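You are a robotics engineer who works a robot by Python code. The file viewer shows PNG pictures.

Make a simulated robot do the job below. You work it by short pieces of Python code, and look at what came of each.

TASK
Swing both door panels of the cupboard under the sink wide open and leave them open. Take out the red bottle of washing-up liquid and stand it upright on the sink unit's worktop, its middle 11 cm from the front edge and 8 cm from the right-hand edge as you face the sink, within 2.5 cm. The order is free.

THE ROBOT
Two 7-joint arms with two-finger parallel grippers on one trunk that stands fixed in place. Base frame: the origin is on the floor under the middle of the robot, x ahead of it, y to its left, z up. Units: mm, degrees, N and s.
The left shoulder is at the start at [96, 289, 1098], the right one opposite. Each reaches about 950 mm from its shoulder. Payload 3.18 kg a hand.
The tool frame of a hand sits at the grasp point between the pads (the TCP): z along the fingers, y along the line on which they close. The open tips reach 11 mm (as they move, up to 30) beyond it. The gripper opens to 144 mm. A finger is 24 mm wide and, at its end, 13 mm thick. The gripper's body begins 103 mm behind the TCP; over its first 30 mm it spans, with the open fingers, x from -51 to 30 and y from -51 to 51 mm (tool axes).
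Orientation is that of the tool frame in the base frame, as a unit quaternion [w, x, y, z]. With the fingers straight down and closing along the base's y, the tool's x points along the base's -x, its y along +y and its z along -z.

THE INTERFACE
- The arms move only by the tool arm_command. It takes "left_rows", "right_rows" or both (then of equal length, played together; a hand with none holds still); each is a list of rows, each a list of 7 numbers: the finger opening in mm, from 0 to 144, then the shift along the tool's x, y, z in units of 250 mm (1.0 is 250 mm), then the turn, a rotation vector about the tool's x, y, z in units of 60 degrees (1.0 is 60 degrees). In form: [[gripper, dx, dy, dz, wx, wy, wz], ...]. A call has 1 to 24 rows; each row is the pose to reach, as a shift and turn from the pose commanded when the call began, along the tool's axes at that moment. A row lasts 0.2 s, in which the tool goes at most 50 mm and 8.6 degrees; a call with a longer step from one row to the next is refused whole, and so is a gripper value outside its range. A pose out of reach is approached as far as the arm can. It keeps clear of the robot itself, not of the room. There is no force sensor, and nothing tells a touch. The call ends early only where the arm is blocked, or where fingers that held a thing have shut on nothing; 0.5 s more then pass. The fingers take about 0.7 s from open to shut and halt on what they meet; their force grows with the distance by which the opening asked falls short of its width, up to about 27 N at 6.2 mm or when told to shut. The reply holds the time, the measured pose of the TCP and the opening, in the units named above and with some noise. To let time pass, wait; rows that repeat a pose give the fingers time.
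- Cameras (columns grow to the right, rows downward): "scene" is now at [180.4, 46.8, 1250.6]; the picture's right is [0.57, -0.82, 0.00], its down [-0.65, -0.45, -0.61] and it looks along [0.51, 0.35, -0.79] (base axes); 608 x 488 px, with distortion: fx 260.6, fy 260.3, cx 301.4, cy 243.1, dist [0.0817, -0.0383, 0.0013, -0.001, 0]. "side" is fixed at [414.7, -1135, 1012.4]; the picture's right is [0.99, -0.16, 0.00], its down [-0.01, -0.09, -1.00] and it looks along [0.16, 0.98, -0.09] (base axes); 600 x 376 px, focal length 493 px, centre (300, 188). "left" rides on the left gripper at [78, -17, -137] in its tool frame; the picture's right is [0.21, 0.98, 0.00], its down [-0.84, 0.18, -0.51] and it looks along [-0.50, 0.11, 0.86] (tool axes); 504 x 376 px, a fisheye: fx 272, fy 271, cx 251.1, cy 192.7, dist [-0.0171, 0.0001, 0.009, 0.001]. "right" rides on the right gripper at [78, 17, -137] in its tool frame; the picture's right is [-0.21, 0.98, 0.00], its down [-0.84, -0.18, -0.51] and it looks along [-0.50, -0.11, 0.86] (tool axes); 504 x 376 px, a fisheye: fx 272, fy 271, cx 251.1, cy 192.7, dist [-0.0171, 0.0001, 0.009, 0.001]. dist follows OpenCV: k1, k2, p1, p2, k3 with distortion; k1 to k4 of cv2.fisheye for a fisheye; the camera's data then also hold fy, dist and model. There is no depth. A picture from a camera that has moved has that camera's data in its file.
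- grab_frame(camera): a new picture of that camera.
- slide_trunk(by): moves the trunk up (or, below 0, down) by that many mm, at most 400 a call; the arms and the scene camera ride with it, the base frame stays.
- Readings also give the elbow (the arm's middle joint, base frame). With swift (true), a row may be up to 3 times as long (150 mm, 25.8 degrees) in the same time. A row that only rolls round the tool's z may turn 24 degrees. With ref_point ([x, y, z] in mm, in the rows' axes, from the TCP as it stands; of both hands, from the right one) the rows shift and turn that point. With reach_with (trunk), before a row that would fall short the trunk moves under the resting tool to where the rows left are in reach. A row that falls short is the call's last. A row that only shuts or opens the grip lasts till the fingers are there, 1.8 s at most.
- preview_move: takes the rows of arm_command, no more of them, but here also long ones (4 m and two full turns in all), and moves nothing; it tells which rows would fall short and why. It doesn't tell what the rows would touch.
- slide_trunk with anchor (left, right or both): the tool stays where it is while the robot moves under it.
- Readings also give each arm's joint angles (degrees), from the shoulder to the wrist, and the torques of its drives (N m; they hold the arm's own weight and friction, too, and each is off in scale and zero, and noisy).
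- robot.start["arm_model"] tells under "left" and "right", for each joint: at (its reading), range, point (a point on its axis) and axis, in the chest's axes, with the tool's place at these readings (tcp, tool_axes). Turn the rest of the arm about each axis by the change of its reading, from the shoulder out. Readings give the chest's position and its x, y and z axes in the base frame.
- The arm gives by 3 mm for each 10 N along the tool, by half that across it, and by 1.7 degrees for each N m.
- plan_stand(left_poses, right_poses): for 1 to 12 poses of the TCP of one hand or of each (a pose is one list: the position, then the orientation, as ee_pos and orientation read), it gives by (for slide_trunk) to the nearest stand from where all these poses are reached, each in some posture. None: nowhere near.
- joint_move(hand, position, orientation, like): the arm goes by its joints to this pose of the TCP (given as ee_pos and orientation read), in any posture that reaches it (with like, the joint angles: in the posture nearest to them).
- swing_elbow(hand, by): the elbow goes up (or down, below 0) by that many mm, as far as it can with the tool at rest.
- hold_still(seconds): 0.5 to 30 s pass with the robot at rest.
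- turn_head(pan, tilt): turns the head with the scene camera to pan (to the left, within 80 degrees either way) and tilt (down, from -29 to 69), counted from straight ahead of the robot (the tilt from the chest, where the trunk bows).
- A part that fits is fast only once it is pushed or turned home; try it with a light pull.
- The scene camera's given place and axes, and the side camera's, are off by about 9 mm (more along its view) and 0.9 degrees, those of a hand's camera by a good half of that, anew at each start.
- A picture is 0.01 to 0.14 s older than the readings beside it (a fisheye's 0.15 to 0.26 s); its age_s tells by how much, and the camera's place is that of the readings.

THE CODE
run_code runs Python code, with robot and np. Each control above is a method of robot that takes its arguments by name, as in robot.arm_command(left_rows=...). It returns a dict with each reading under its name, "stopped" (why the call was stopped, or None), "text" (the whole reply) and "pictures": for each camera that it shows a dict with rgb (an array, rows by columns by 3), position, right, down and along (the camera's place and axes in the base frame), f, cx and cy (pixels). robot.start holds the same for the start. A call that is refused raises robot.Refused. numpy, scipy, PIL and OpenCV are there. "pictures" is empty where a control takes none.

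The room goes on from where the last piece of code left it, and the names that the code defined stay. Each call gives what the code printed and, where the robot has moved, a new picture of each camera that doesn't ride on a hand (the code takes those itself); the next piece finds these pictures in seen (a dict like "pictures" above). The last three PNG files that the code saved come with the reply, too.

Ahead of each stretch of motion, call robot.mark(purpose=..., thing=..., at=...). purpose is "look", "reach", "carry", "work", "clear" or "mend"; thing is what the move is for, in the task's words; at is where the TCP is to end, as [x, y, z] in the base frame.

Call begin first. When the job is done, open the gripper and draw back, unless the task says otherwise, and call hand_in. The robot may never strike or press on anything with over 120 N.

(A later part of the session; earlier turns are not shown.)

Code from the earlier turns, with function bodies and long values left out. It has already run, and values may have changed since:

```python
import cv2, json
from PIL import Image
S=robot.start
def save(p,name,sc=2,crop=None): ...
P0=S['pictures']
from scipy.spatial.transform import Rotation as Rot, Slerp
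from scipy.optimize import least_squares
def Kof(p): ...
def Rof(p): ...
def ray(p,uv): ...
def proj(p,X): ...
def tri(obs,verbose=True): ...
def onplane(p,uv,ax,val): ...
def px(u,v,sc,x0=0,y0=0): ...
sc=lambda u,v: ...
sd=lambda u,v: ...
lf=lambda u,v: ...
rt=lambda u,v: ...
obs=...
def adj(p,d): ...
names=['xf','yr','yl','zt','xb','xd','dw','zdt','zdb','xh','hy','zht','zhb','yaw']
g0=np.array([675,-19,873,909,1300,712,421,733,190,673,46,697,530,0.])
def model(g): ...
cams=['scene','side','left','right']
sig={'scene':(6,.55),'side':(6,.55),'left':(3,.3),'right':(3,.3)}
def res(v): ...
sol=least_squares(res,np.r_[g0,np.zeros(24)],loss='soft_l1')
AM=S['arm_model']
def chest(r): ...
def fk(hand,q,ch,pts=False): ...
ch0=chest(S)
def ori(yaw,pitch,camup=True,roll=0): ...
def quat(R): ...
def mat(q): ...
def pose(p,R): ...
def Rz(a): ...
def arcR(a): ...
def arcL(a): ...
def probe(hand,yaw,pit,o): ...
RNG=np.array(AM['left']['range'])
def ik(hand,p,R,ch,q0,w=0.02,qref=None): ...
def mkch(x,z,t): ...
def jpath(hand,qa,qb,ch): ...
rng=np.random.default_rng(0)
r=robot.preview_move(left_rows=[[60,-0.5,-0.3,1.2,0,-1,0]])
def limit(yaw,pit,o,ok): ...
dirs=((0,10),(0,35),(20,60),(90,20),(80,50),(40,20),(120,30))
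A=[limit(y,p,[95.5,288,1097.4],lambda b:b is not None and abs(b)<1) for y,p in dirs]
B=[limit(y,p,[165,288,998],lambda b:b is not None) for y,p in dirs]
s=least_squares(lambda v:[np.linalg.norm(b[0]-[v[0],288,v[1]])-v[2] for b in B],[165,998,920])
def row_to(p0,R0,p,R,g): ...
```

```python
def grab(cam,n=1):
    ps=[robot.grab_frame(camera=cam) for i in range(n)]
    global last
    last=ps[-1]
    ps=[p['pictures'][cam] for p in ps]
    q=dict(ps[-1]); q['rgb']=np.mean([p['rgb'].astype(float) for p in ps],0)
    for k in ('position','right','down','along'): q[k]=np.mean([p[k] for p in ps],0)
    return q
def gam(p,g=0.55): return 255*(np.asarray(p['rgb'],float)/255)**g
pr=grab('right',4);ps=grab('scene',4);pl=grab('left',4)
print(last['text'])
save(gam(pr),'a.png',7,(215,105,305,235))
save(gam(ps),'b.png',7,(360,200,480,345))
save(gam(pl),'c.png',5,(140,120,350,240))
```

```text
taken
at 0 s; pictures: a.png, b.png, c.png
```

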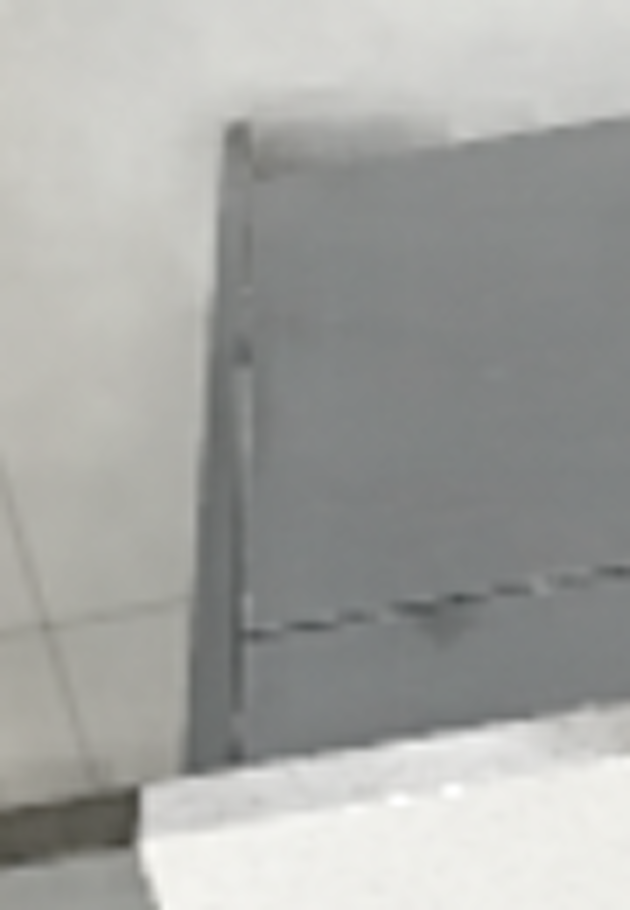

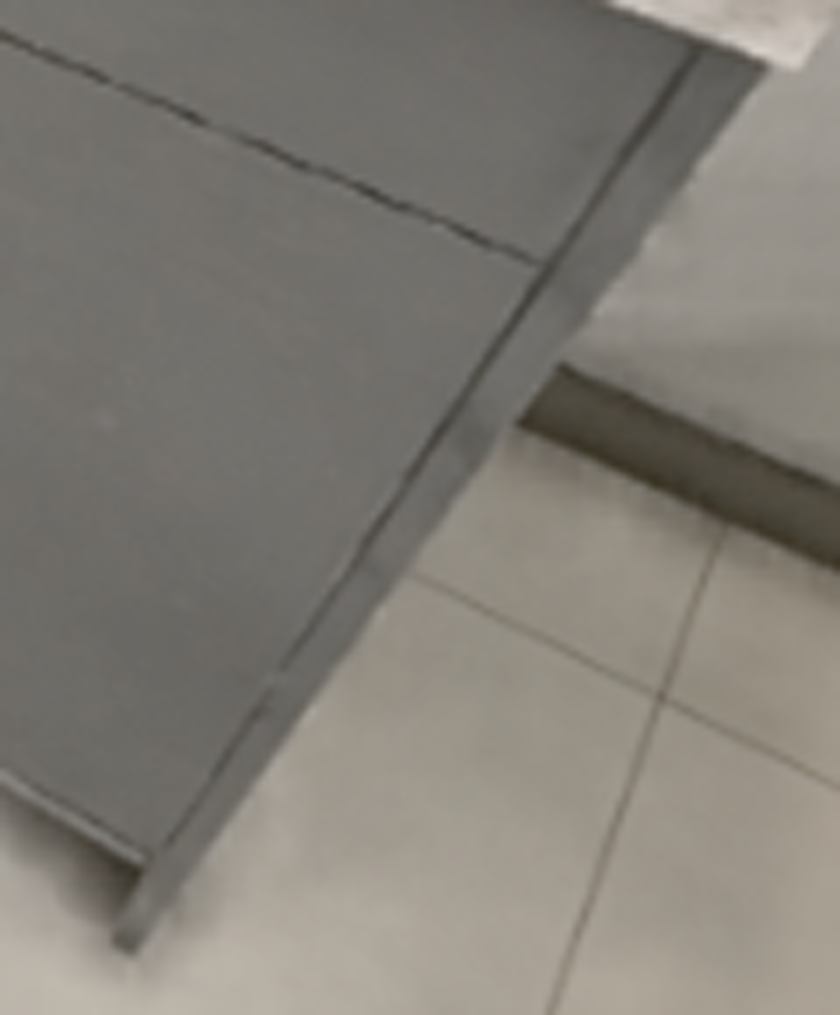

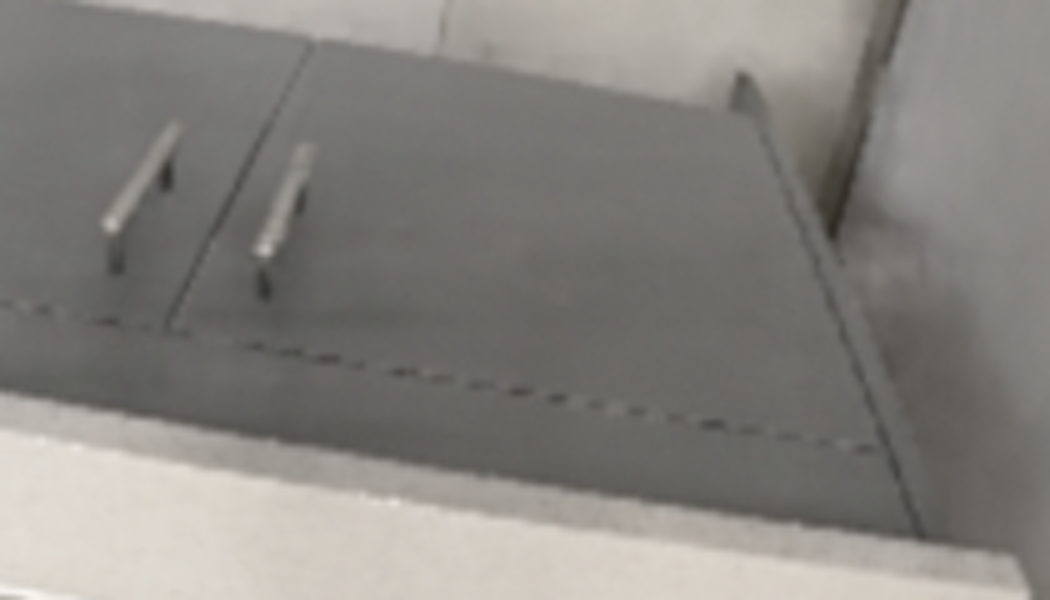

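```python
HR=np.array([718,8,0.]);HL=np.array([717,852,0.])
hR=np.array([675.3,383.5,635]);hL=np.array([675.3,476.5,635])
qs=np.array(S['left_joint angles'])
Rg=ori(15,45,False); pre=hL-Rg[:,2]*130+np.array([-15,0,-15])
print(pre)
def handpts(p,R,g=144):
    L=[[sx*12,sy*(g/2+13),15] for sx in(-1,1) for sy in(-1,1)]+[[0,sy*(g/2+32),-40] for sy in(-1,1)]+[[x,sy*51,z] for x in(-51,30) for sy in(-1,1) for z in(-103,-190)]+[[90,-17,-137]]
    return p+np.array(L)@R.T
for q0 in ([0,25,25,110,50,-60,30],[-10,45,20,110,40,-50,50],[10,45,-10,110,30,-40,50],[20,70,-30,110,10,-40,80]):
    q,e=ik('left',pre,Rg,ch0,np.array(q0,float))
    print(q,round(e,2),fk('left',q,ch0,True)[0][3],np.array(jpath('left',qs,q,ch0)))
    out=[]
    for s in np.linspace(0,1,11):
        H=handpts(*fk('left',qs+(q-qs)*s,ch0)); i=H[:,0].argmax(); out.append((int(H[i,0]),int(H[i,2])))
    print('   ',out)
q,e=ik('left',pre,Rg,ch0,np.array([-10,45,20,110,40,-50,50.]))
keys=[(arcL(a),ori(15-a*25/88,45,False)) for a in (0,22,44,66,88)]+[([250,800,720],ori(0,45,False)),([400,560,720],ori(0,45,False))]+[(arcR(a),ori(-10,45,False)) for a in (0,25,48)]+[([470,290,680],ori(-30,45,False)),([400,160,680],ori(-45,45,False)),([380,45,680],ori(-60,45,False))]
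for p,R in keys:
    q,e=ik('left',np.array(p),R,ch0,q); P_=fk('left',q,ch0,True)[0]; print(np.array(p),q,round(e,1),'elbow',P_[3],'wrist',P_[5])
```

```text
[571.5 452.7 711.9]
[  7.3  16.5  11.1 123.4  35.7 -90.5  40.4] 0.01 [ 93.5 397.3 748.8] [227.8 699.7 592.9 711.9]
    [(447, 1443), (515, 1152), (609, 1103), (677, 1099), (717, 1096), (735, 1100), (729, 1064), (720, 974), (712, 903), (676, 795), (611, 709)]
[  5.3  34.9   0.3 123.4  37.3 -85.8  58.8] 0.01 [ 88.  496.5 797.5] [216.5 700.8 592.9 711.9]
    [(447, 1443), (511, 1280), (596, 1099), (665, 1079), (711, 1083), (734, 1057), (737, 1024), (716, 978), (708, 893), (675, 795), (611, 709)]
[  5.9  44.4  -6.  123.4  37.5 -82.8  68.1] 0.01 [ 95.3 540.3 833.1] [208.7 698.  593.2 711.9]
    [(447, 1443), (508, 1282), (587, 1099), (656, 1073), (704, 1068), (731, 1061), (736, 1030), (720, 964), (704, 889), (673, 795), (611, 709)]
[ 19.9  67.  -32.9 123.4  35.7 -74.8  92.2] 0.01 [141.4 616.4 944.1] [178.  678.8 601.5 711.9]
    [(447, 1443), (494, 1289), (555, 1105), (620, 1066), (670, 1043), (703, 1022), (716, 987), (708, 929), (688, 875), (665, 791), (611, 709)]
[675.3 476.5 635. ] [ 20.7  31.3  -8.4  95.3  30.1 -67.7  48.3] 0.0 elbow [169.8 473.1 791.3] wrist [503.9 430.6 812.5]
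[537.7 519.5 635. ] [ -8.4  42.1   6.2 112.7  37.9 -56.2  41.5] 0.0 elbow [ 28.3 534.4 836.1] wrist [362.3 492.5 812.5]
[426.2 610.9 635. ] [-42.   53.3  26.  110.3  55.2 -26.8  17.7] 0.0 elbow [-56.6 588.1 955. ] wrist [248.9 603.1 812.5]
[357.  737.4 635. ] [-31.4  40.1  45.   87.7 108.2 -55.6 -41.7] 0.0 elbow [-72.3 539.6 892.4] wrist [179.9 748.9 812.5]
[340.3 880.6 635. ] [ -1.4  56.4  43.2  33.  122.9 -85.8 -67.6] 0.1 elbow [ 72.9 603.1 913.8] wrist [165.5 911.3 812.5]
[250 800 720] [-33.7  33.5  69.4  87.2 115.6 -81.3 -36.7] 0.0 elbow [-105.1  513.2  891.1] wrist [ 72.5 800.  897.4]
[400 560 720] [-18.6  16.8  47.3 128.6  77.9 -83.5   1. ] 0.0 elbow [-64.1 414.9 794.3] wrist [222.5 560.  897.4]
[675.3 383.5 635. ] [ 21.5   5.6  14.6  97.   43.8 -77.6  -3.7] 0.0 elbow [180.6 331.1 744.7] wrist [500.5 414.3 812.4]
[520.6 330.3 635. ] [ -3.   -2.   14.2 123.7  42.2 -78.5  -2.2] 0.0 elbow [ 25.9 283.  738.8] wrist [345.8 361.1 812.4]
[410.4 227.5 635. ] [-25.1 -13.4   0.7 136.4  24.7 -65.2  -6.7] 0.0 elbow [-97.2 204.2 798.5] wrist [235.6 258.4 812.5]
[470 290 680] [ -9.4  15.6   9.6 132.8  62.6 -83.6  -1.5] 0.0 elbow [ -7.2 391.2 762.3] wrist [316.3 378.7 857.4]
[400 160 680] [-14.9  11.3  -5.9 140.   55.5 -85.5  -6.2] 0.0 elbow [-42.5 356.2 766.1] wrist [274.5 285.5 857.4]
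[380  45 680] [ -8.1   5.8 -21.2 135.8  52.5 -93.2  -8.2] 0.0 elbow [ -6.5 313.3 747.5] wrist [291.3 198.7 857.4]
at 0 s; pictures: none, as the robot has not moved
```

```python
def boxd(P,lo,hi): return np.linalg.norm(np.maximum(0,np.maximum(np.array(lo)-P,P-np.array(hi))),axis=-1)
for p in ([480,480,760],[500,500,760],[480,520,790],[520,480,780],[520,500,820],[500,460,730]):
  for q0 in ([5,35,0,123,37,-85,58],[10,55,-15,123,37,-80,78]):
    q,e=ik('left',np.array(p),Rg,ch0,np.array(q0,float))
    cl=min(boxd(handpts(*fk('left',qs+(q-qs)*s,ch0)),[672,-20,0],[1300,880,910]).min() for s in np.linspace(0,1,31))
    print(p,q,round(e,2),fk('left',q,ch0,True)[0][3],np.array(jpath('left',qs,q,ch0)),round(cl))
```

```text
[480, 480, 760] [-12.6  36.6  18.1 139.2  47.  -88.9  57.6] 0.0 [  0.1 512.7 825.6] [249.4 666.2 584.7 760. ] 27
[480, 480, 760] [-19.4  53.2  14.8 139.2  43.1 -80.6  72.7] 0.01 [  8.5 584.1 901.9] [242.  658.4 584.7 760. ] 16
[500, 500, 760] [ -9.8  38.7  18.6 134.8  49.1 -87.1  55.8] 0.01 [ 16.5 523.5 829.5] [249.4 675.3 584.7 760. ] 16
[500, 500, 760] [-17.   55.   15.1 134.8  45.4 -77.9  70.2] 0.01 [ 21.7 591.  907. ] [242.4 669.8 584.7 760. ] 8
[480, 520, 790] [-12.9  38.7  27.6 137.8  57.1 -90.5  53.7] 0.01 [  1.7 526.9 837.4] [266.4 670.1 584.7 790. ] 38
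[480, 520, 790] [-20.5  49.3  27.1 137.8  54.2 -82.2  62. ] 0.01 [ -5.1 573.4 892.7] [266.3 667.1 584.7 790. ] 40
[520, 480, 780] [ -2.7  40.3  13.5 135.5  51.  -94.7  61.8] 0.0 [ 52.6 528.9 826.1] [243.4 682.6 585.8 780. ] 11
[520, 480, 780] [ -8.5  60.4   7.6 135.5  48.1 -83.4  78.1] 0.01 [ 60.7 606.5 921.8] [231.7 676.9 584.7 780. ] 15
[520, 500, 820] [ -1.5  44.9  19.  136.4  60.4 -99.1  63.9] 0.01 [ 62.8 552.1 847.1] [255.9 682.8 584.7 820. ] 27
[520, 500, 820] [ -8.7  58.5  17.6 136.4  58.1 -88.7  72.9] 0.01 [ 56.9 603.4 917.1] [253.4 682.  584.7 820. ] 29
[500, 460, 730] [ -8.7  35.6   9.8 135.1  39.6 -86.2  59.1] 0.0 [ 17.3 504.2 813.5] [231.8 671.3 588.2 730. ] 8
[500, 460, 730] [-11.5  61.9  -1.8 135.1  35.  -77.5  85.2] 0.03 [ 53.6 608.7 927.4] [210.9 658.1 588.7 730. ] 0
at 0 s; pictures: none, as the robot has not moved
```

```python
def ev(q):
    T=[fk('left',qs+(q-qs)*s,ch0) for s in np.linspace(0,1,21)]
    cl=min(boxd(handpts(*t),[668,-20,0],[1300,880,910]).min() for t in T)
    X=np.array([t[0] for t in T]);u=X[-1]-X[0];L=np.linalg.norm(u);u/=L
    s=np.clip((X-X[0])@u,0,L); dev=np.linalg.norm(X-X[0]-np.outer(s,u),axis=1).max()
    return T[-1],cl,dev
def cost(q,qr):
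    (p,R),cl,dev=ev(q)
    return np.r_[(p-pre)/100,np.degrees(Rot.from_matrix(R@Rg.T).as_rotvec())/25,max(0,75-cl)/5,max(0,dev-175)/5,max(0,q[3]-132)/2,max(0,q[5]+40)/3,(q-qr)/120]
for qr in ([5,35,0,123,37,-85,58],[20,67,-33,123,35,-75,92]):
    s=least_squares(cost,np.array(qr,float),args=(np.array(qr,float),),max_nfev=80,x_scale=20.)
    (p,R),cl,dev=ev(s.x); print(s.x,p,np.degrees(Rot.from_matrix(R@Rg.T).as_rotvec()),round(cl),round(dev),fk('left',s.x,ch0,True)[0][3],s.cost)
```

```text
[  4.4  54.2 -14.  123.2  27.  -69.8  77.4] [574.7 449.2 708.3] [ 0.4 -5.5 -2.2] 0 175 [ 94.1 578.9 876.4] 112.57439800768573
[ 20.5  67.8 -34.1 123.5  34.8 -73.9  93.1] [571.4 452.9 711.8] [-0.  -0.4 -0.2] 0 175 [142.1 618.3 948.4] 112.50031684726147
at 0 s; pictures: none, as the robot has not moved
```

```python
def boxd(P,lo,hi):
    d=np.maximum(np.array(lo)-P,P-np.array(hi)); return np.linalg.norm(np.maximum(0,d),axis=-1)+np.minimum(d.max(-1),0)
cands=[]
for q0 in ([-10,40,0,120,10,-60,60],[0,60,-20,110,0,-50,90],[-30,70,10,120,0,-45,80],[30,90,-50,125,0,-50,110]):
    s=least_squares(cost,np.array(q0,float),args=(np.array([10,50,-15,123,35,-78,75.]),),max_nfev=100,x_scale=20.)
    (p,R),cl,dev=ev(s.x); cands.append(s.x); print(s.x,p,np.degrees(Rot.from_matrix(R@Rg.T).as_rotvec()),round(cl),round(dev),fk('left',s.x,ch0,True)[0][3],s.cost)
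```

```text
[ -0.7  46.  -10.3 129.   38.  -71.8  55.7] [528.7 362.9 685.8] [ -1.5   1.3 -17.9] -23 191 [ 65.9 545.8 840.2] 196.30287777316414
[ 53.6  88.4 -87.  126.8   1.6 -47.1 122. ] [514.3 474.3 704.9] [-6.5 -6.8 -6.2] 75 113 [ 123.8  651.  1067.5] 0.7380465280196107
[ 53.6  88.4 -87.  126.8   1.6 -47.1 122. ] [514.3 474.3 704.9] [-6.5 -6.8 -6.2] 75 113 [ 123.8  651.  1067.5] 0.7380465284726622
[ 39.6 105.8 -46.1 132.1  68.9 -48.5  73.2] [503.8 513.4 841.6] [-4.   8.4 -7.8] 75 175 [  80.1  644.4 1176.1] 1.6250365096566108
at 0 s; pictures: none, as the robot has not moved
```

```python
def cost2(q,q2):
    (p,R),cl,dev=ev(q)
    return np.r_[(p-pre)/100,np.degrees(Rot.from_matrix(R@Rg.T).as_rotvec())/25,max(0,65-cl)/5,max(0,dev-170)/5,max(0,q[3]-130)/2,max(0,q[5]+50)/3,(q[1]-q2)/2]
q=cands[1].copy(); c2={}
for q2 in (80,70,60,50):
    q=least_squares(cost2,q,args=(q2,),max_nfev=60,x_scale=20.).x; c2[q2]=q
    (p,R),cl,dev=ev(q); print(q,p,np.degrees(Rot.from_matrix(R@Rg.T).as_rotvec()),round(cl),round(dev),fk('left',q,ch0,True)[0][3])
def interp(keys,step=40,ang=7):
    out=[]
    for (pa,Ra),(pb,Rb) in zip(keys[:-1],keys[1:]):
        pa=np.array(pa,float);pb=np.array(pb,float); rv=Rot.from_matrix(Ra.T@Rb).as_rotvec()
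        n=int(max(1,np.ceil(np.linalg.norm(pb-pa)/step),np.ceil(np.degrees(np.linalg.norm(rv))/ang)))
        out+=[(pa+(pb-pa)*i/n,Ra@Rot.from_rotvec(rv*i/n).as_matrix(),i==n) for i in range(1,n+1)]
    return out
def sim(q,keys,ch,hand='left'):
    for p,R,k in interp([fk(hand,q,ch)]+list(keys)):
        q,e=ik(hand,p,R,ch,q)
        if k or e>2:
            P_=fk(hand,q,ch,True)[0]; print(p,q,round(e,1),'elbow',P_[3],'wrist',P_[5])
    return q
sim(c2[70],keys,ch0)
```

```text
[  70.9   80.1 -106.   122.6    0.7  -56.9  129.9] [545.8 461.  686.9] [-4.1 -9.6 -3.8] 65 144 [ 169.8  641.3 1041.4]
[ 123.2   70.  -162.1  125.4    5.7  -58.3  140.3] [542.  457.8 701.5] [-2.3 -4.8 -5.9] 65 170 [ 231.1  626.7 1116.3]
[ 132.3   60.  -174.6  123.9    3.9  -54.2  152.8] [550.  464.9 705.4] [-4.4 -2.7 -5. ] 65 170 [ 271.6  601.6 1161.5]
[ 133.7   50.  -179.   124.4    6.2  -56.3  161.8] [555.3 460.7 710.9] [-2.9 -1.2 -4.4] 65 166 [ 312.8  566.3 1191.4]
[675.3 476.5 635. ] [ 103.9   51.1 -142.7   95.3   22.4  -46.9  134.5] 0.0 elbow [ 339.5  559.2 1077.6] wrist [503.9 430.6 812.5]
[537.7 519.5 635. ] [ 104.4   75.3 -146.   112.7    1.6  -45.7  129.2] 0.0 elbow [ 205.7  635.6 1074.9] wrist [362.3 492.5 812.5]
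[426.2 610.9 635. ] [ 104.3  102.4 -144.   110.3  -23.3  -17.6  113.2] 0.0 elbow [  36.1  647.5 1070.6] wrist [248.9 603.1 812.5]
[357.  737.4 635. ] [ 119.3  117.6 -144.4   87.7  -38.2   23.9   89.7] 0.0 elbow [ -43.3  619.1 1029.7] wrist [179.9 749.  812.5]
[340.3 880.6 635. ] [ 169.   121.  -146.    37.9  -87.    77.1   66.6] 4.6 elbow [ 50.  609.2 929.4] wrist [164.2 905.3 814.6]
[250. 800. 720.] [ 135.2  142.7 -115.3   87.2  -95.3   68.3   99.7] 0.0 elbow [-127.   531.2  939.8] wrist [ 72.5 800.  897.5]
[400. 560. 720.] [ 142.8  145.9 -138.5  128.6 -140.    57.6  158.7] 0.0 elbow [-111.1  509.3  892.9] wrist [222.5 560.  897.5]
[461.2 520.8 701.1] [ 156.5  146.  -146.   125.1 -144.7   66.5  153.6] 19.3 elbow [-55.9 506.1 846.5] wrist [276.2 548.2 889.1]
[491.8 501.2 691.7] [ 161.1  146.  -146.   122.2 -141.    70.7  147.3] 47.5 elbow [-35.3 506.1 835.1] wrist [292.8 560.  892.7]
[522.4 481.6 682.2] [ 164.9  146.  -146.   119.6 -138.1   74.1  142.1] 77.1 elbow [-17.6 506.1 827.1] wrist [306.4 570.8 895.3]
[552.9 461.9 672.8] [ 168.1  146.  -146.   117.3 -135.7   76.8  137.6] 107.9 elbow [ -2.4 506.1 821.2] wrist [317.8 580.4 897.4]
[583.5 442.3 663.3] [ 169.   146.  -146.   116.3 -133.1   76.6  135.2] 139.9 elbow [  1.8 506.1 819.7] wrist [320.9 584.3 896.7]
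[614.1 422.7 653.9] [ 169.   146.  -146.   116.1 -130.7   75.5  133.7] 173.2 elbow [  1.8 506.1 819.7] wrist [320.9 585.1 895.9]
[644.7 403.1 644.4] [ 169.   146.  -146.   116.1 -128.8   74.7  132.4] 207.4 elbow [  1.8 506.1 819.7] wrist [320.9 585.2 895.7]
[675.3 383.5 635. ] [ 169.   146.  -146.   116.2 -127.2   74.   131.3] 242.1 elbow [  1.8 506.1 819.7] wrist [320.9 584.9 896.1]
[644.4 372.9 635. ] [ 169.   146.  -146.   117.3 -128.5   77.2  131.5] 226.5 elbow [  1.8 506.1 819.7] wrist [320.8 580.2 901. ]
[613.4 362.2 635. ] [ 168.   146.  -146.   119.3 -129.7   79.4  132.5] 213.2 elbow [ -3.  506.1 821.4] wrist [317.1 572.2 905.5]
[582.5 351.6 635. ] [ 163.5  146.  -146.   123.4 -129.7   76.9  135.8] 201.3 elbow [-24.3 506.1 829.9] wrist [300.9 555.2 905.7]
[551.5 340.9 635. ] [ 159.   146.  -146.   127.2 -129.8   74.5  138.9] 190.2 elbow [-44.8 506.1 840.1] wrist [284.5 539.1 905.9]
[520.6 330.3 635. ] [ 154.5  146.  -146.   130.8 -130.1   72.   141.7] 180.2 elbow [-64.7 506.1 852. ] wrist [267.9 523.9 906.2]
[493.  304.6 635. ] [ 149.6  146.  -146.   135.4 -130.4   69.7  145.1] 181.9 elbow [-85.1 506.2 866.6] wrist [249.4 504.1 910.8]
[465.5 278.9 635. ] [ 144.8  146.  -146.   139.7 -130.8   67.5  148.2] 184.9 elbow [-103.8  506.2  882.6] wrist [231.4 485.8 915.9]
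[437.9 253.2 635. ] [ 140.4  146.  -146.   143.  -130.5   65.4  150. ] 189.5 elbow [-119.8  506.2  898.6] wrist [215.2 471.8 919.2]
[410.4 227.5 635. ] [ 137.2  146.  -146.   143.  -126.2   63.2  147.3] 196.8 elbow [-130.5  506.2  910.9] wrist [205.2 471.8 912.9]
[430.3 248.4 650. ] [ 140.9  146.  -146.   143.  -127.7   66.3  143.4] 174.7 elbow [-118.   506.2  896.7] wrist [216.8 471.8 920.3]
[450.1 269.2 665. ] [ 145.5  146.  -146.   141.3 -127.6   70.1  137.3] 155.7 elbow [-101.2  506.2  880.2] wrist [232.3 479.  923.9]
[470. 290. 680.] [ 151.3  146.  -146.   137.6 -126.1   74.9  129.1] 139.4 elbow [-78.3 506.1 861.5] wrist [253.1 494.9 923.9]
[452.5 257.5 680. ] [ 148.1  146.  -146.   141.1 -124.9   74.3  127.8] 149.3 elbow [-90.9 506.2 871.3] wrist [240.4 479.8 929.7]
[435. 225. 680.] [ 145.8  146.  -146.   143.  -122.4   74.2  124.7] 160.5 elbow [-99.9 506.2 879. ] wrist [231.6 471.8 931.4]
[417.5 192.5 680. ] [ 144.3  146.  -146.   143.  -118.3   74.8  119.3] 174.2 elbow [-105.5  506.2  884.2] wrist [227.3 471.8 928. ]
[400. 160. 680.] [ 142.8  146.  -146.   143.  -114.6   75.6  113.9] 190.4 elbow [-111.   506.2  889.5] wrist [222.8 471.8 924.6]
[393.3 121.7 680. ] [ 142.7  146.  -146.   143.  -111.7   77.7  108.4] 216.2 elbow [-111.4  506.2  889.9] wrist [222.5 471.8 924.3]
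[386.7  83.3 680. ] [ 142.6  146.  -146.   143.  -109.1   79.7  103.1] 243.7 elbow [-112.   506.2  890.5] wrist [222.  471.8 924. ]
[380.  45. 680.] [ 142.4  146.  -146.   143.  -106.9   81.7   98.2] 272.6 elbow [-112.6  506.2  891.1] wrist [221.5 471.8 923.6]
at 0 s; pictures: none, as the robot has not moved
```

```python
def cost3(q,ez):
    (p,R),cl,dev=ev(q)
    return np.r_[(p-pre)/100,np.degrees(Rot.from_matrix(R@Rg.T).as_rotvec())/25,max(0,60-cl)/5,max(0,dev-180)/5,max(0,q[3]-132)/2,max(0,q[5]+45)/3,(fk('left',q,ch0,True)[0][3,2]-ez)/10]
q=cands[1].copy(); c3={}
for ez in (1020,980,940,900,860,820):
    q=least_squares(cost3,q,args=(ez,),max_nfev=60,x_scale=20.).x; c3[ez]=q
    (p,R),cl,dev=ev(q); print(q,p,np.degrees(Rot.from_matrix(R@Rg.T).as_rotvec()),round(cl),round(dev),fk('left',q,ch0,True)[0][3])
```

```text
[  63.1   76.8 -101.1  122.3   -0.8  -65.3  134.5] [540.7 453.5 673.7] [ -2.  -11.4  -1.7] 60 152 [ 179.1  635.3 1020.6]
[ 51.1  71.2 -95.1 118.3  -9.7 -73.8 143.6] [534.8 442.  647.4] [ -0.5 -17.   -0.3] 60 178 [184.6 622.6 980.9]
[ 24.   68.4 -68.2 110.2 -27.3 -57.6 146. ] [527.9 441.1 604.4] [ -8.4 -19.   -1.8] 59 180 [138.7 615.6 941.6]
[ -7.3  59.6 -35.1 110.9 -50.  -44.9 146.1] [495.3 415.5 609.8] [-13.7 -25.1  -4.9] 59 180 [ 51.5 593.  901.1]
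[-30.8  35.9  -8.2 132.  -38.7 -44.8  99.3] [437.  386.7 692.7] [ -1.6 -26.   -1.1] 59 137 [-87.  497.8 860.4]
[-28.7  20.9  -9.  132.1 -42.5 -44.8  85.7] [436.8 365.2 694.6] [  3.8 -26.5   2.6] 59 145 [-107.6  413.1  820.7]
at 0 s; pictures: none, as the robot has not moved
```

```python
q=c3[820]; p,R=fk('left',q,ch0)
sim(q,keys[:5],ch0)
def show(r):
    global cur
    cur=r
    print('stopped:',r['stopped'],'| t',r['clock'],'| pos',r['left_ee_pos'],'| grip',r['left_gripper_width'])
    R=mat(r['left_orientation']);z=R[:,2]
    print(' yaw %.1f pitch %.1f ytilt %.1f'%(np.degrees(np.arctan2(z[1],z[0])),-np.degrees(np.arcsin(z[2])),np.degrees(np.arcsin(R[2,1]))),'q',r['left_joint angles'],'elbow',r['left_elbow'])
    print(' tau',r['left_joint torques'],'chest',r['chest position'])
    LOG.append(r)
LOG=[S]
robot.mark(purpose='reach',thing='handle of the left door panel',at=[float(a) for a in p])
r=robot.joint_move(hand='left',position=[float(a) for a in p],orientation=quat(R),like=[float(a) for a in q]); show(r)
cmd=(p,R)
L1=grab('left',2); save(gam(L1,.7),'a.png',2.5)
```

```text
[675.3 476.5 635. ] [ 22.8  38.7 -17.1  95.3  31.  -65.6  57.2] 0.0 elbow [175.6 508.4 817.3] wrist [503.9 430.6 812.5]
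[537.7 519.5 635. ] [ -8.9  54.3  -2.5 112.7  32.  -50.6  56.9] 0.0 elbow [ 45.8 582.6 887.2] wrist [362.3 492.5 812.5]
[426.2 610.9 635. ] [-50.6  62.9  25.1 110.3  35.  -18.2  41.9] 0.0 elbow [ -29.4  618.  1002.8] wrist [248.9 603.1 812.4]
[357.  737.4 635. ] [-40.6  47.4  40.3  87.7 116.9 -43.3 -47.9] 0.0 elbow [-75.9 569.6 940. ] wrist [179.9 749.  812.4]
[340.3 880.6 635. ] [ -6.2  59.7  32.6  33.  136.  -80.3 -70.9] 0.0 elbow [ 65.7 610.8 929. ] wrist [165.5 911.4 812.5]
stopped: None | t 5.5 | pos [435.9, 364.7, 693.2] | grip 143.9
 yaw 15.6 pitch 18.2 ytilt -3.7 q [-29.3, 17.2, -7.1, 132.1, -42.4, -41.2, 81.4] elbow [-115.8, 393.6, 817.0]
 tau [-2.76, 2.92, 1.78, 9.52, -0.65, 0.24, -0.11] chest [77.0, 0.5, 1100.4]
at 6 s; pictures: scene, side, a.png
```

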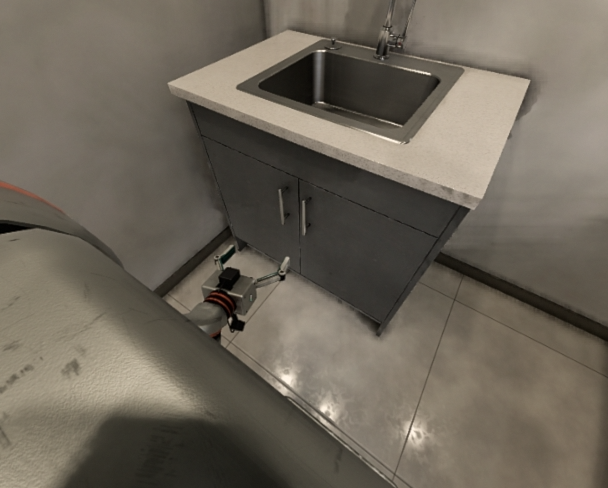

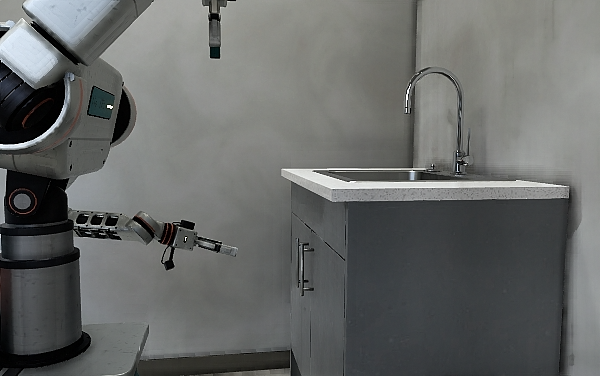

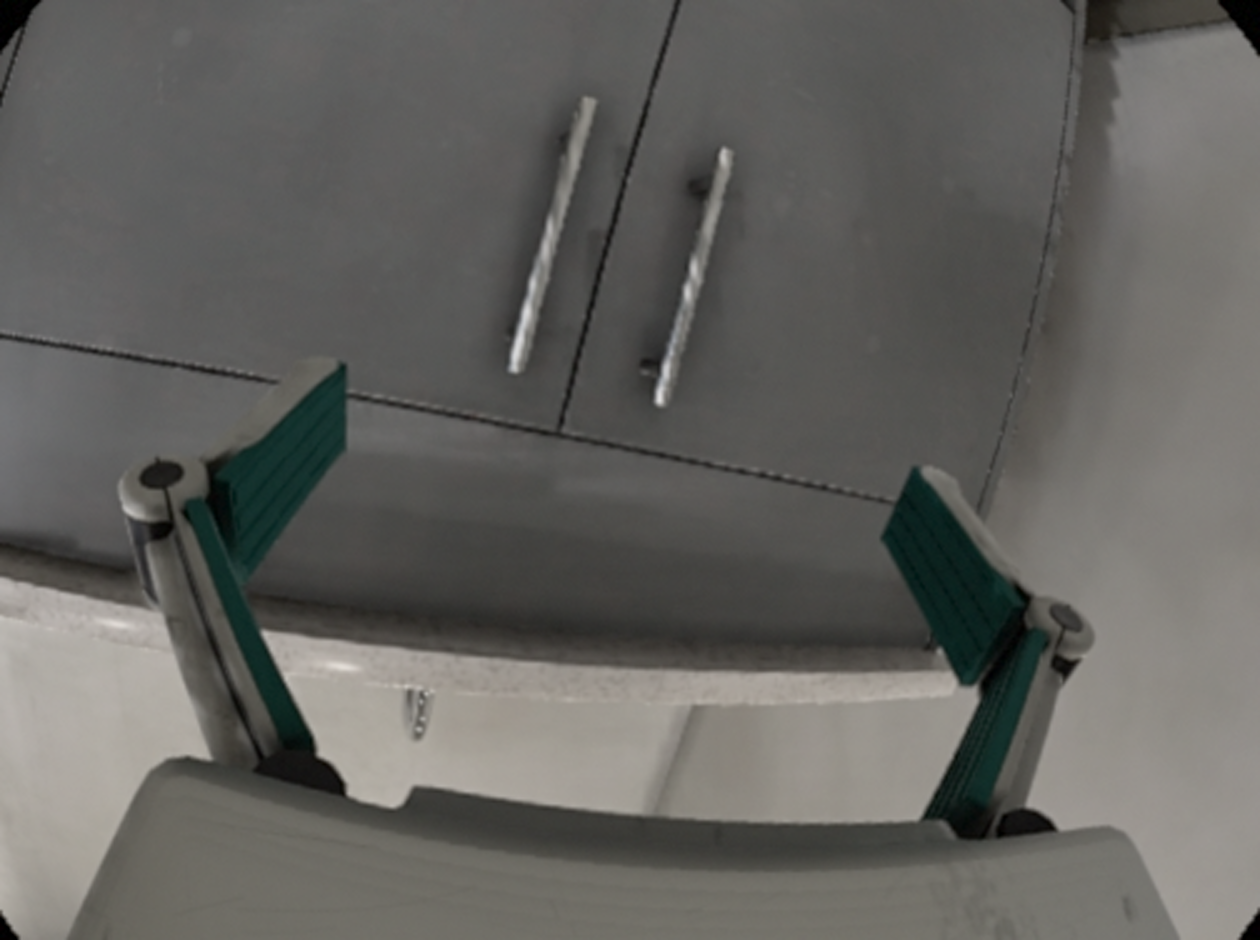

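```python
def adjc(p,d):
    q=dict(p); R0=Rof(p); R=R0@Rot.from_rotvec(np.radians(d[3:6])).as_matrix()
    q['position']=p['position']+R0@d[:3]; q['right'],q['down'],q['along']=R.T
    return q
views={c:(c,P0[c]) for c in cams}; views['L1']=('left',L1)
l1=lambda u,v:('L1',px(u,v,2.5))
obs['hLtop'].append(l1(661,404));obs['hLbot'].append(l1(726,150));obs['hRtop'].append(l1(515,372));obs['hRbot'].append(l1(589,99));obs['doorTM'].append(l1(560,431))
# left camera in tool frame
Rt=mat(cur['left_orientation']);pt=np.array(cur['left_ee_pos'])
LT=dict(L1);LT['position']=Rt.T@(L1['position']-pt)
for k in('right','down','along'):LT[k]=Rt.T@L1[k]
print(LT['position'],Rof(LT).round(3).tolist())
LT['position']=np.array([78,-17,-137.])
pads=[((1,-1),(346,363)),((-1,-1),(346,447)),((1,1),(916,466)),((-1,1),(881,538))]
for (sx,sy),uv in pads: print(sx,sy,onplane(LT,px(*uv,2.5),1,sy*72))
def res(v):
    M=model(v[:14]); r=[]; D={c:v[14+6*i:20+6*i] for i,c in enumerate(cams)}
    C={n:adjc(p,D[c]) for n,(c,p) in views.items()}
    for k in M:
        for c,uv in obs[k]: r+=list((proj(C[c],M[k])[0]-uv)/0.7)
    for c in cams: r+=list(D[c][:3]/sig[c][0])+list(D[c][3:]/sig[c][1])
    lt=adjc(LT,D['left'])
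    for (sx,sy),uv in pads: r+=list((proj(lt,[sx*v[38],sy*v[39],v[40]])[0]-px(*uv,2.5))/1.0)
    r+=[(v[38]-11.5)/1.5,(v[39]-72)/1,(v[40]-10.5)/1]
    return np.array(r)
def solve():
    global sol,D
    sol=least_squares(res,np.r_[g0,np.zeros(24),12,72,11],loss='soft_l1')
    sdv=np.sqrt(np.diag(np.linalg.inv(sol.jac.T@sol.jac)))
    print([(n,round(float(a),1),round(float(b),1)) for n,a,b in zip(names,sol.x,sdv)])
    print(np.round(sol.x[14:38].reshape(4,6),2).tolist(),sol.x[38:], np.sqrt(np.mean(sol.fun**2)))
    D={c:sol.x[14+6*i:20+6*i] for i,c in enumerate(cams)}
    for k,v in model(sol.x[:14]).items(): print(k,v)
solve()
lt=adjc(LT,D['left'])
for uv in [(160,473),(120,490),(1064,617),(1094,635),(215,470),(1025,600),(300,362),(950,477)]: print(uv,onplane(lt,px(*uv,2.5),0,12))
save(seen['side'],'a.png',7,(120,200,260,290))
save(seen['scene'],'b.png',9,(180,235,305,345))
```

```text
[  77.2  -16.4 -135.8] [[0.21, -0.844, -0.494], [0.978, 0.181, 0.106], [0.0, -0.505, 0.863]]
1 -1 [ 13.8 -72.    7. ]
-1 -1 [-10.1 -72.    8.4]
1 1 [16.1 72.   6.6]
-1 1 [-7.5 72.   7.5]
[('xf', 678.4, 2.0), ('yr', -16.9, 1.9), ('yl', 882.4, 2.1), ('zt', 905.0, 1.5), ('xb', 1298.0, 3.7), ('xd', 718.0, 2.0), ('dw', 424.6, 1.7), ('zdt', 727.7, 1.3), ('zdb', 150.5, 6.0), ('xh', 677.1, 2.0), ('hy', 46.6, 0.6), ('zht', 692.6, 1.2), ('zhb', 524.1, 1.4), ('yaw', 0.1, 0.2)]
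[[-4.8, -3.84, -1.68, -0.27, -0.02, 0.22], [0.19, 0.03, -0.57, 0.04, 0.37, -0.04], [-3.15, 1.57, 1.46, 0.21, 0.6, 0.82], [3.0, 0.27, 7.36, -0.27, -0.07, -0.44]] [11.8 73.3 10.5] 0.8049398106805945
topFR [679.  -16.9 905. ]
topFL [677.8 882.3 905. ]
topBR [1298.6  -16.1  905. ]
topBL [1297.4  883.2  905. ]
doorTR [718.6   8.2 727.7]
doorTL [717.5 857.4 727.7]
doorTM [718.  432.8 727.7]
doorBM [718.  432.8 150.5]
doorBR [718.6   8.2 150.5]
hLtop [677.  479.3 692.6]
hLbot [677.  479.3 524.1]
hRtop [677.1 386.1 692.6]
hRbot [677.1 386.1 524.1]
(160, 473) [ 12.  -88.7 -49.3]
(120, 490) [ 12.  -93.  -56.6]
(1064, 617) [ 12.   87.4 -49.7]
(1094, 635) [ 12.   93.5 -55.1]
(215, 470) [ 12. -79. -45.]
(1025, 600) [ 12.   78.3 -45.2]
(300, 362) [ 12.  -84.3   6.4]
(950, 477) [12.  84.   7.9]
at 6 s; pictures: a.png, b.png
```

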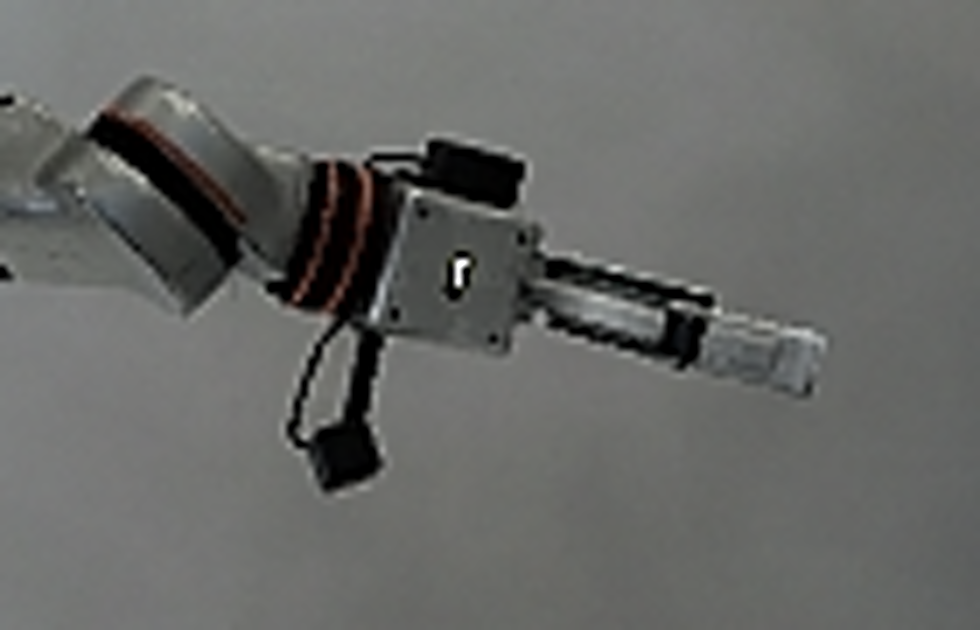

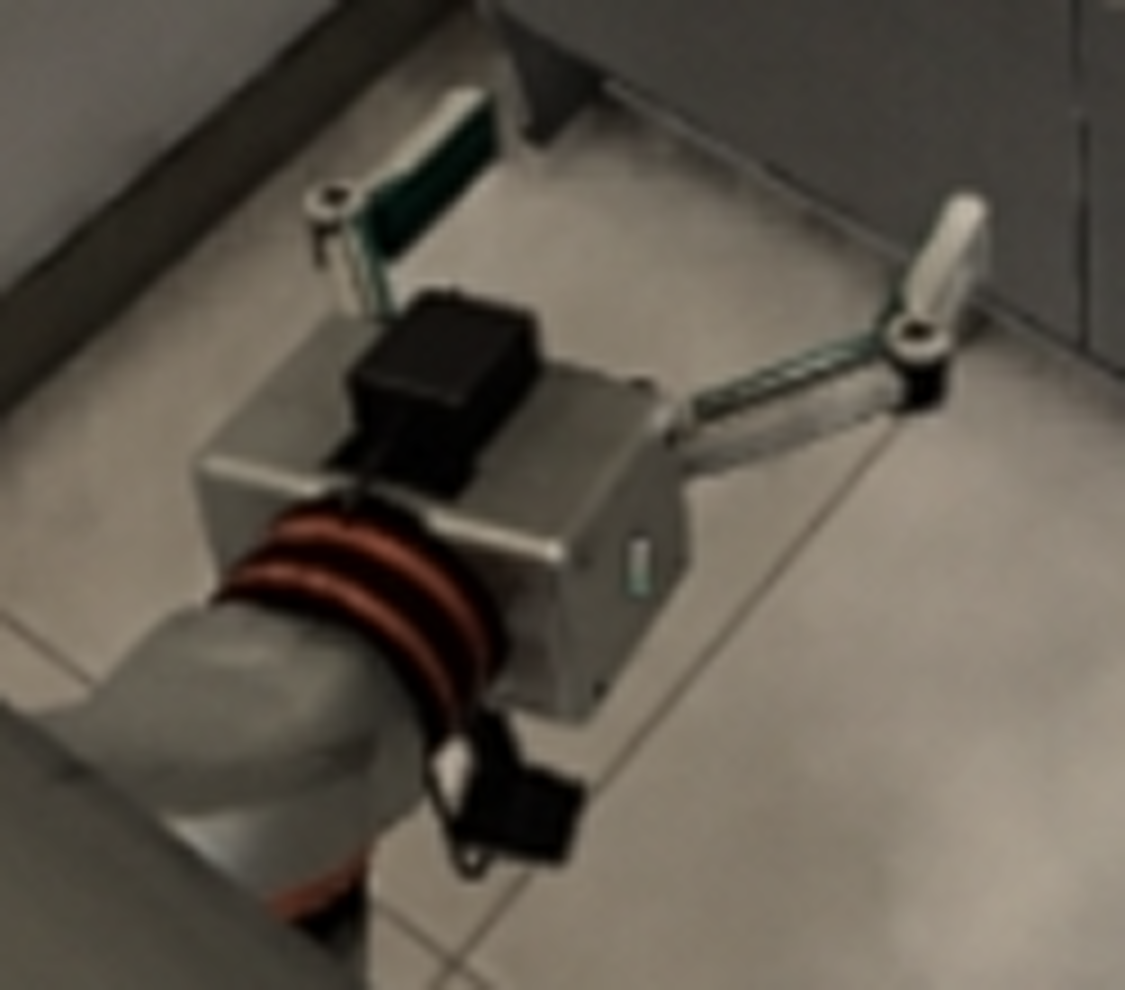

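```python
from scipy.interpolate import PchipInterpolator, CubicSpline
HR=np.array([720,10,0.]);HL=np.array([719,855,0.])
hR=np.array([677,386.1,632]);hL=np.array([677,479.3,632])
O=lambda y,p:ori(y,p,False)
def smooth(keys,g0,step=35,ang=6.5,ease=2.0):
    ks=[(cmd[0],cmd[1],g0)]+list(keys)
    Pp=np.array([k[0] for k in ks],float); RV=np.array([Rot.from_matrix(cmd[1].T@k[1]).as_rotvec() for k in ks]); G=np.array([k[2] for k in ks],float)
    d=np.maximum(np.linalg.norm(np.diff(Pp,axis=0),axis=1)/step,np.degrees(np.linalg.norm(np.diff(RV,axis=0),axis=1))/ang)+1e-3
    t=np.r_[0,np.cumsum(d)]; f=PchipInterpolator(t,np.c_[Pp,RV,G])
    tt=np.linspace(0,t[-1],600);Y=f(tt)
    s=np.r_[0,np.cumsum(np.maximum(np.linalg.norm(np.diff(Y[:,:3],axis=0),axis=1)/step,np.degrees(np.linalg.norm(np.diff(Y[:,3:6],axis=0),axis=1))/ang)+1e-9)]
    n=1
    while True:
        v=np.minimum(1,np.minimum(np.arange(1,n+1),np.arange(n,0,-1))/(ease+1))
        if v.sum()>=s[-1]:break
        n+=1
    Y=f(np.interp(np.cumsum(v)/v.sum()*s[-1],s,tt))
    return [(y[:3],cmd[1]@Rot.from_rotvec(y[3:6]).as_matrix(),float(np.clip(y[6],0,144))) for y in Y]
def rows(path): return [row_to(cmd[0],cmd[1],p,R,g) for p,R,g in path]
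def prev(path): print(robot.preview_move(left_rows=rows(path))['text'])
def run(path,purpose=None,thing=None,**kw):
    global cmd,gcmd
    if purpose: robot.mark(purpose=purpose,thing=thing,at=[float(a) for a in path[-1][0]])
    for i in range(0,len(path),24):
        part=path[i:i+24]
        r=robot.arm_command(left_rows=rows(part),**kw); show(r)
        err=np.array(r['left_ee_pos'])-part[-1][0]; print(' rows',len(part),'err',err)
        gcmd=part[-1][2]
        if r['stopped'] or np.linalg.norm(err)>12:
            print(r['text']); cmd=(np.array(r['left_ee_pos']),mat(r['left_orientation'])); return False
        cmd=(np.array(part[-1][0],float),part[-1][1])
    return True
gcmd=144
def hd(y): return np.array([np.cos(np.radians(y)),np.sin(np.radians(y)),0])
yawL=lambda a:15-a*23/90
poseL=lambda a,g=0:(arcL(a)-2*hd(yawL(a)),O(yawL(a),45),g)
path=smooth([(hL-75*hd(15)+[0,0,10],O(15,43),48),poseL(0,42)],144)
prev(path[1::2]+[poseL(a) for a in range(0,91,10)])
```

```text
every row is in reach
at 6 s; pictures: scene, side
```

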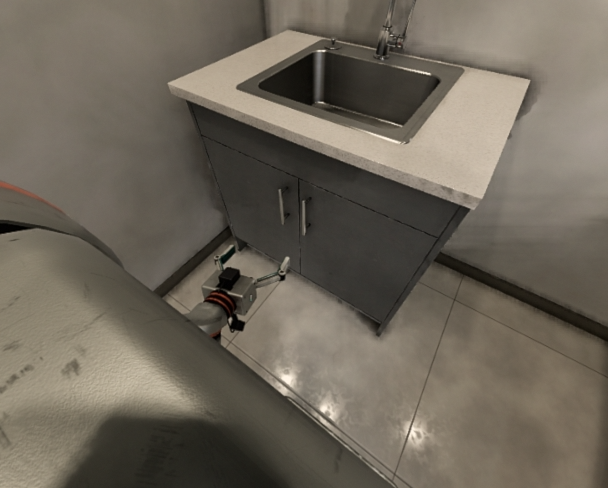

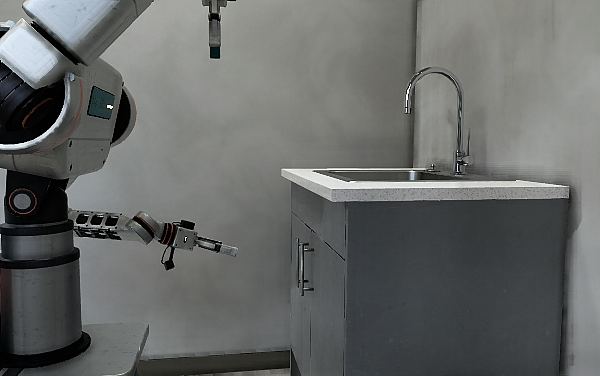

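```python
run(path,'reach','handle of the left door panel')
L2=grab('left',2)
def overlay(p,cam,pts,name,sc=2.5,crop=None,lines=(),g=.7):
    c=adjc(p,D[cam]); im=gam(p,g).astype(np.uint8); x0=y0=0
    if crop: im=im[crop[1]:crop[3],crop[0]:crop[2]]; x0,y0=crop[:2]
    im=np.ascontiguousarray(cv2.resize(im,None,fx=sc,fy=sc,interpolation=cv2.INTER_CUBIC))
    T=lambda X:((proj(c,X)-[x0,y0]+.5)*sc-.5).round().astype(np.int32)
    for X in pts: cv2.circle(im,tuple(int(a) for a in T(X)[0]),4,(255,255,0),1)
    for a,b in lines: cv2.polylines(im,[T(np.linspace(a,b,20))],False,(0,255,255),1)
    Image.fromarray(im).save(name)
M=model(sol.x[:14])
overlay(L2,'left',list(M.values())+[cur['left_ee_pos']],'a.png')
overlay(grab('side',2),'side',list(M.values())+[cur['left_ee_pos']],'b.png',7,(220,190,350,310))
overlay(grab('scene',2),'scene',list(M.values())+[cur['left_ee_pos']],'c.png',7,(210,150,340,270))
```

```text
stopped: None | t 8.1 | pos [675.0, 479.6, 633.2] | grip 43.6
 yaw 14.7 pitch 44.9 ytilt -0.0 q [21.8, 37.1, -14.7, 95.2, 30.8, -65.3, 54.5] elbow [169.7, 505.1, 812.6]
 tau [13.35, 10.44, 7.08, 7.06, -0.53, 0.43, 0.04] chest [76.6, 0.6, 1100.9]
 rows 10 err [-0.1  0.8  1.2]
at 8 s; pictures: scene, side, a.png, b.png, c.png
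```

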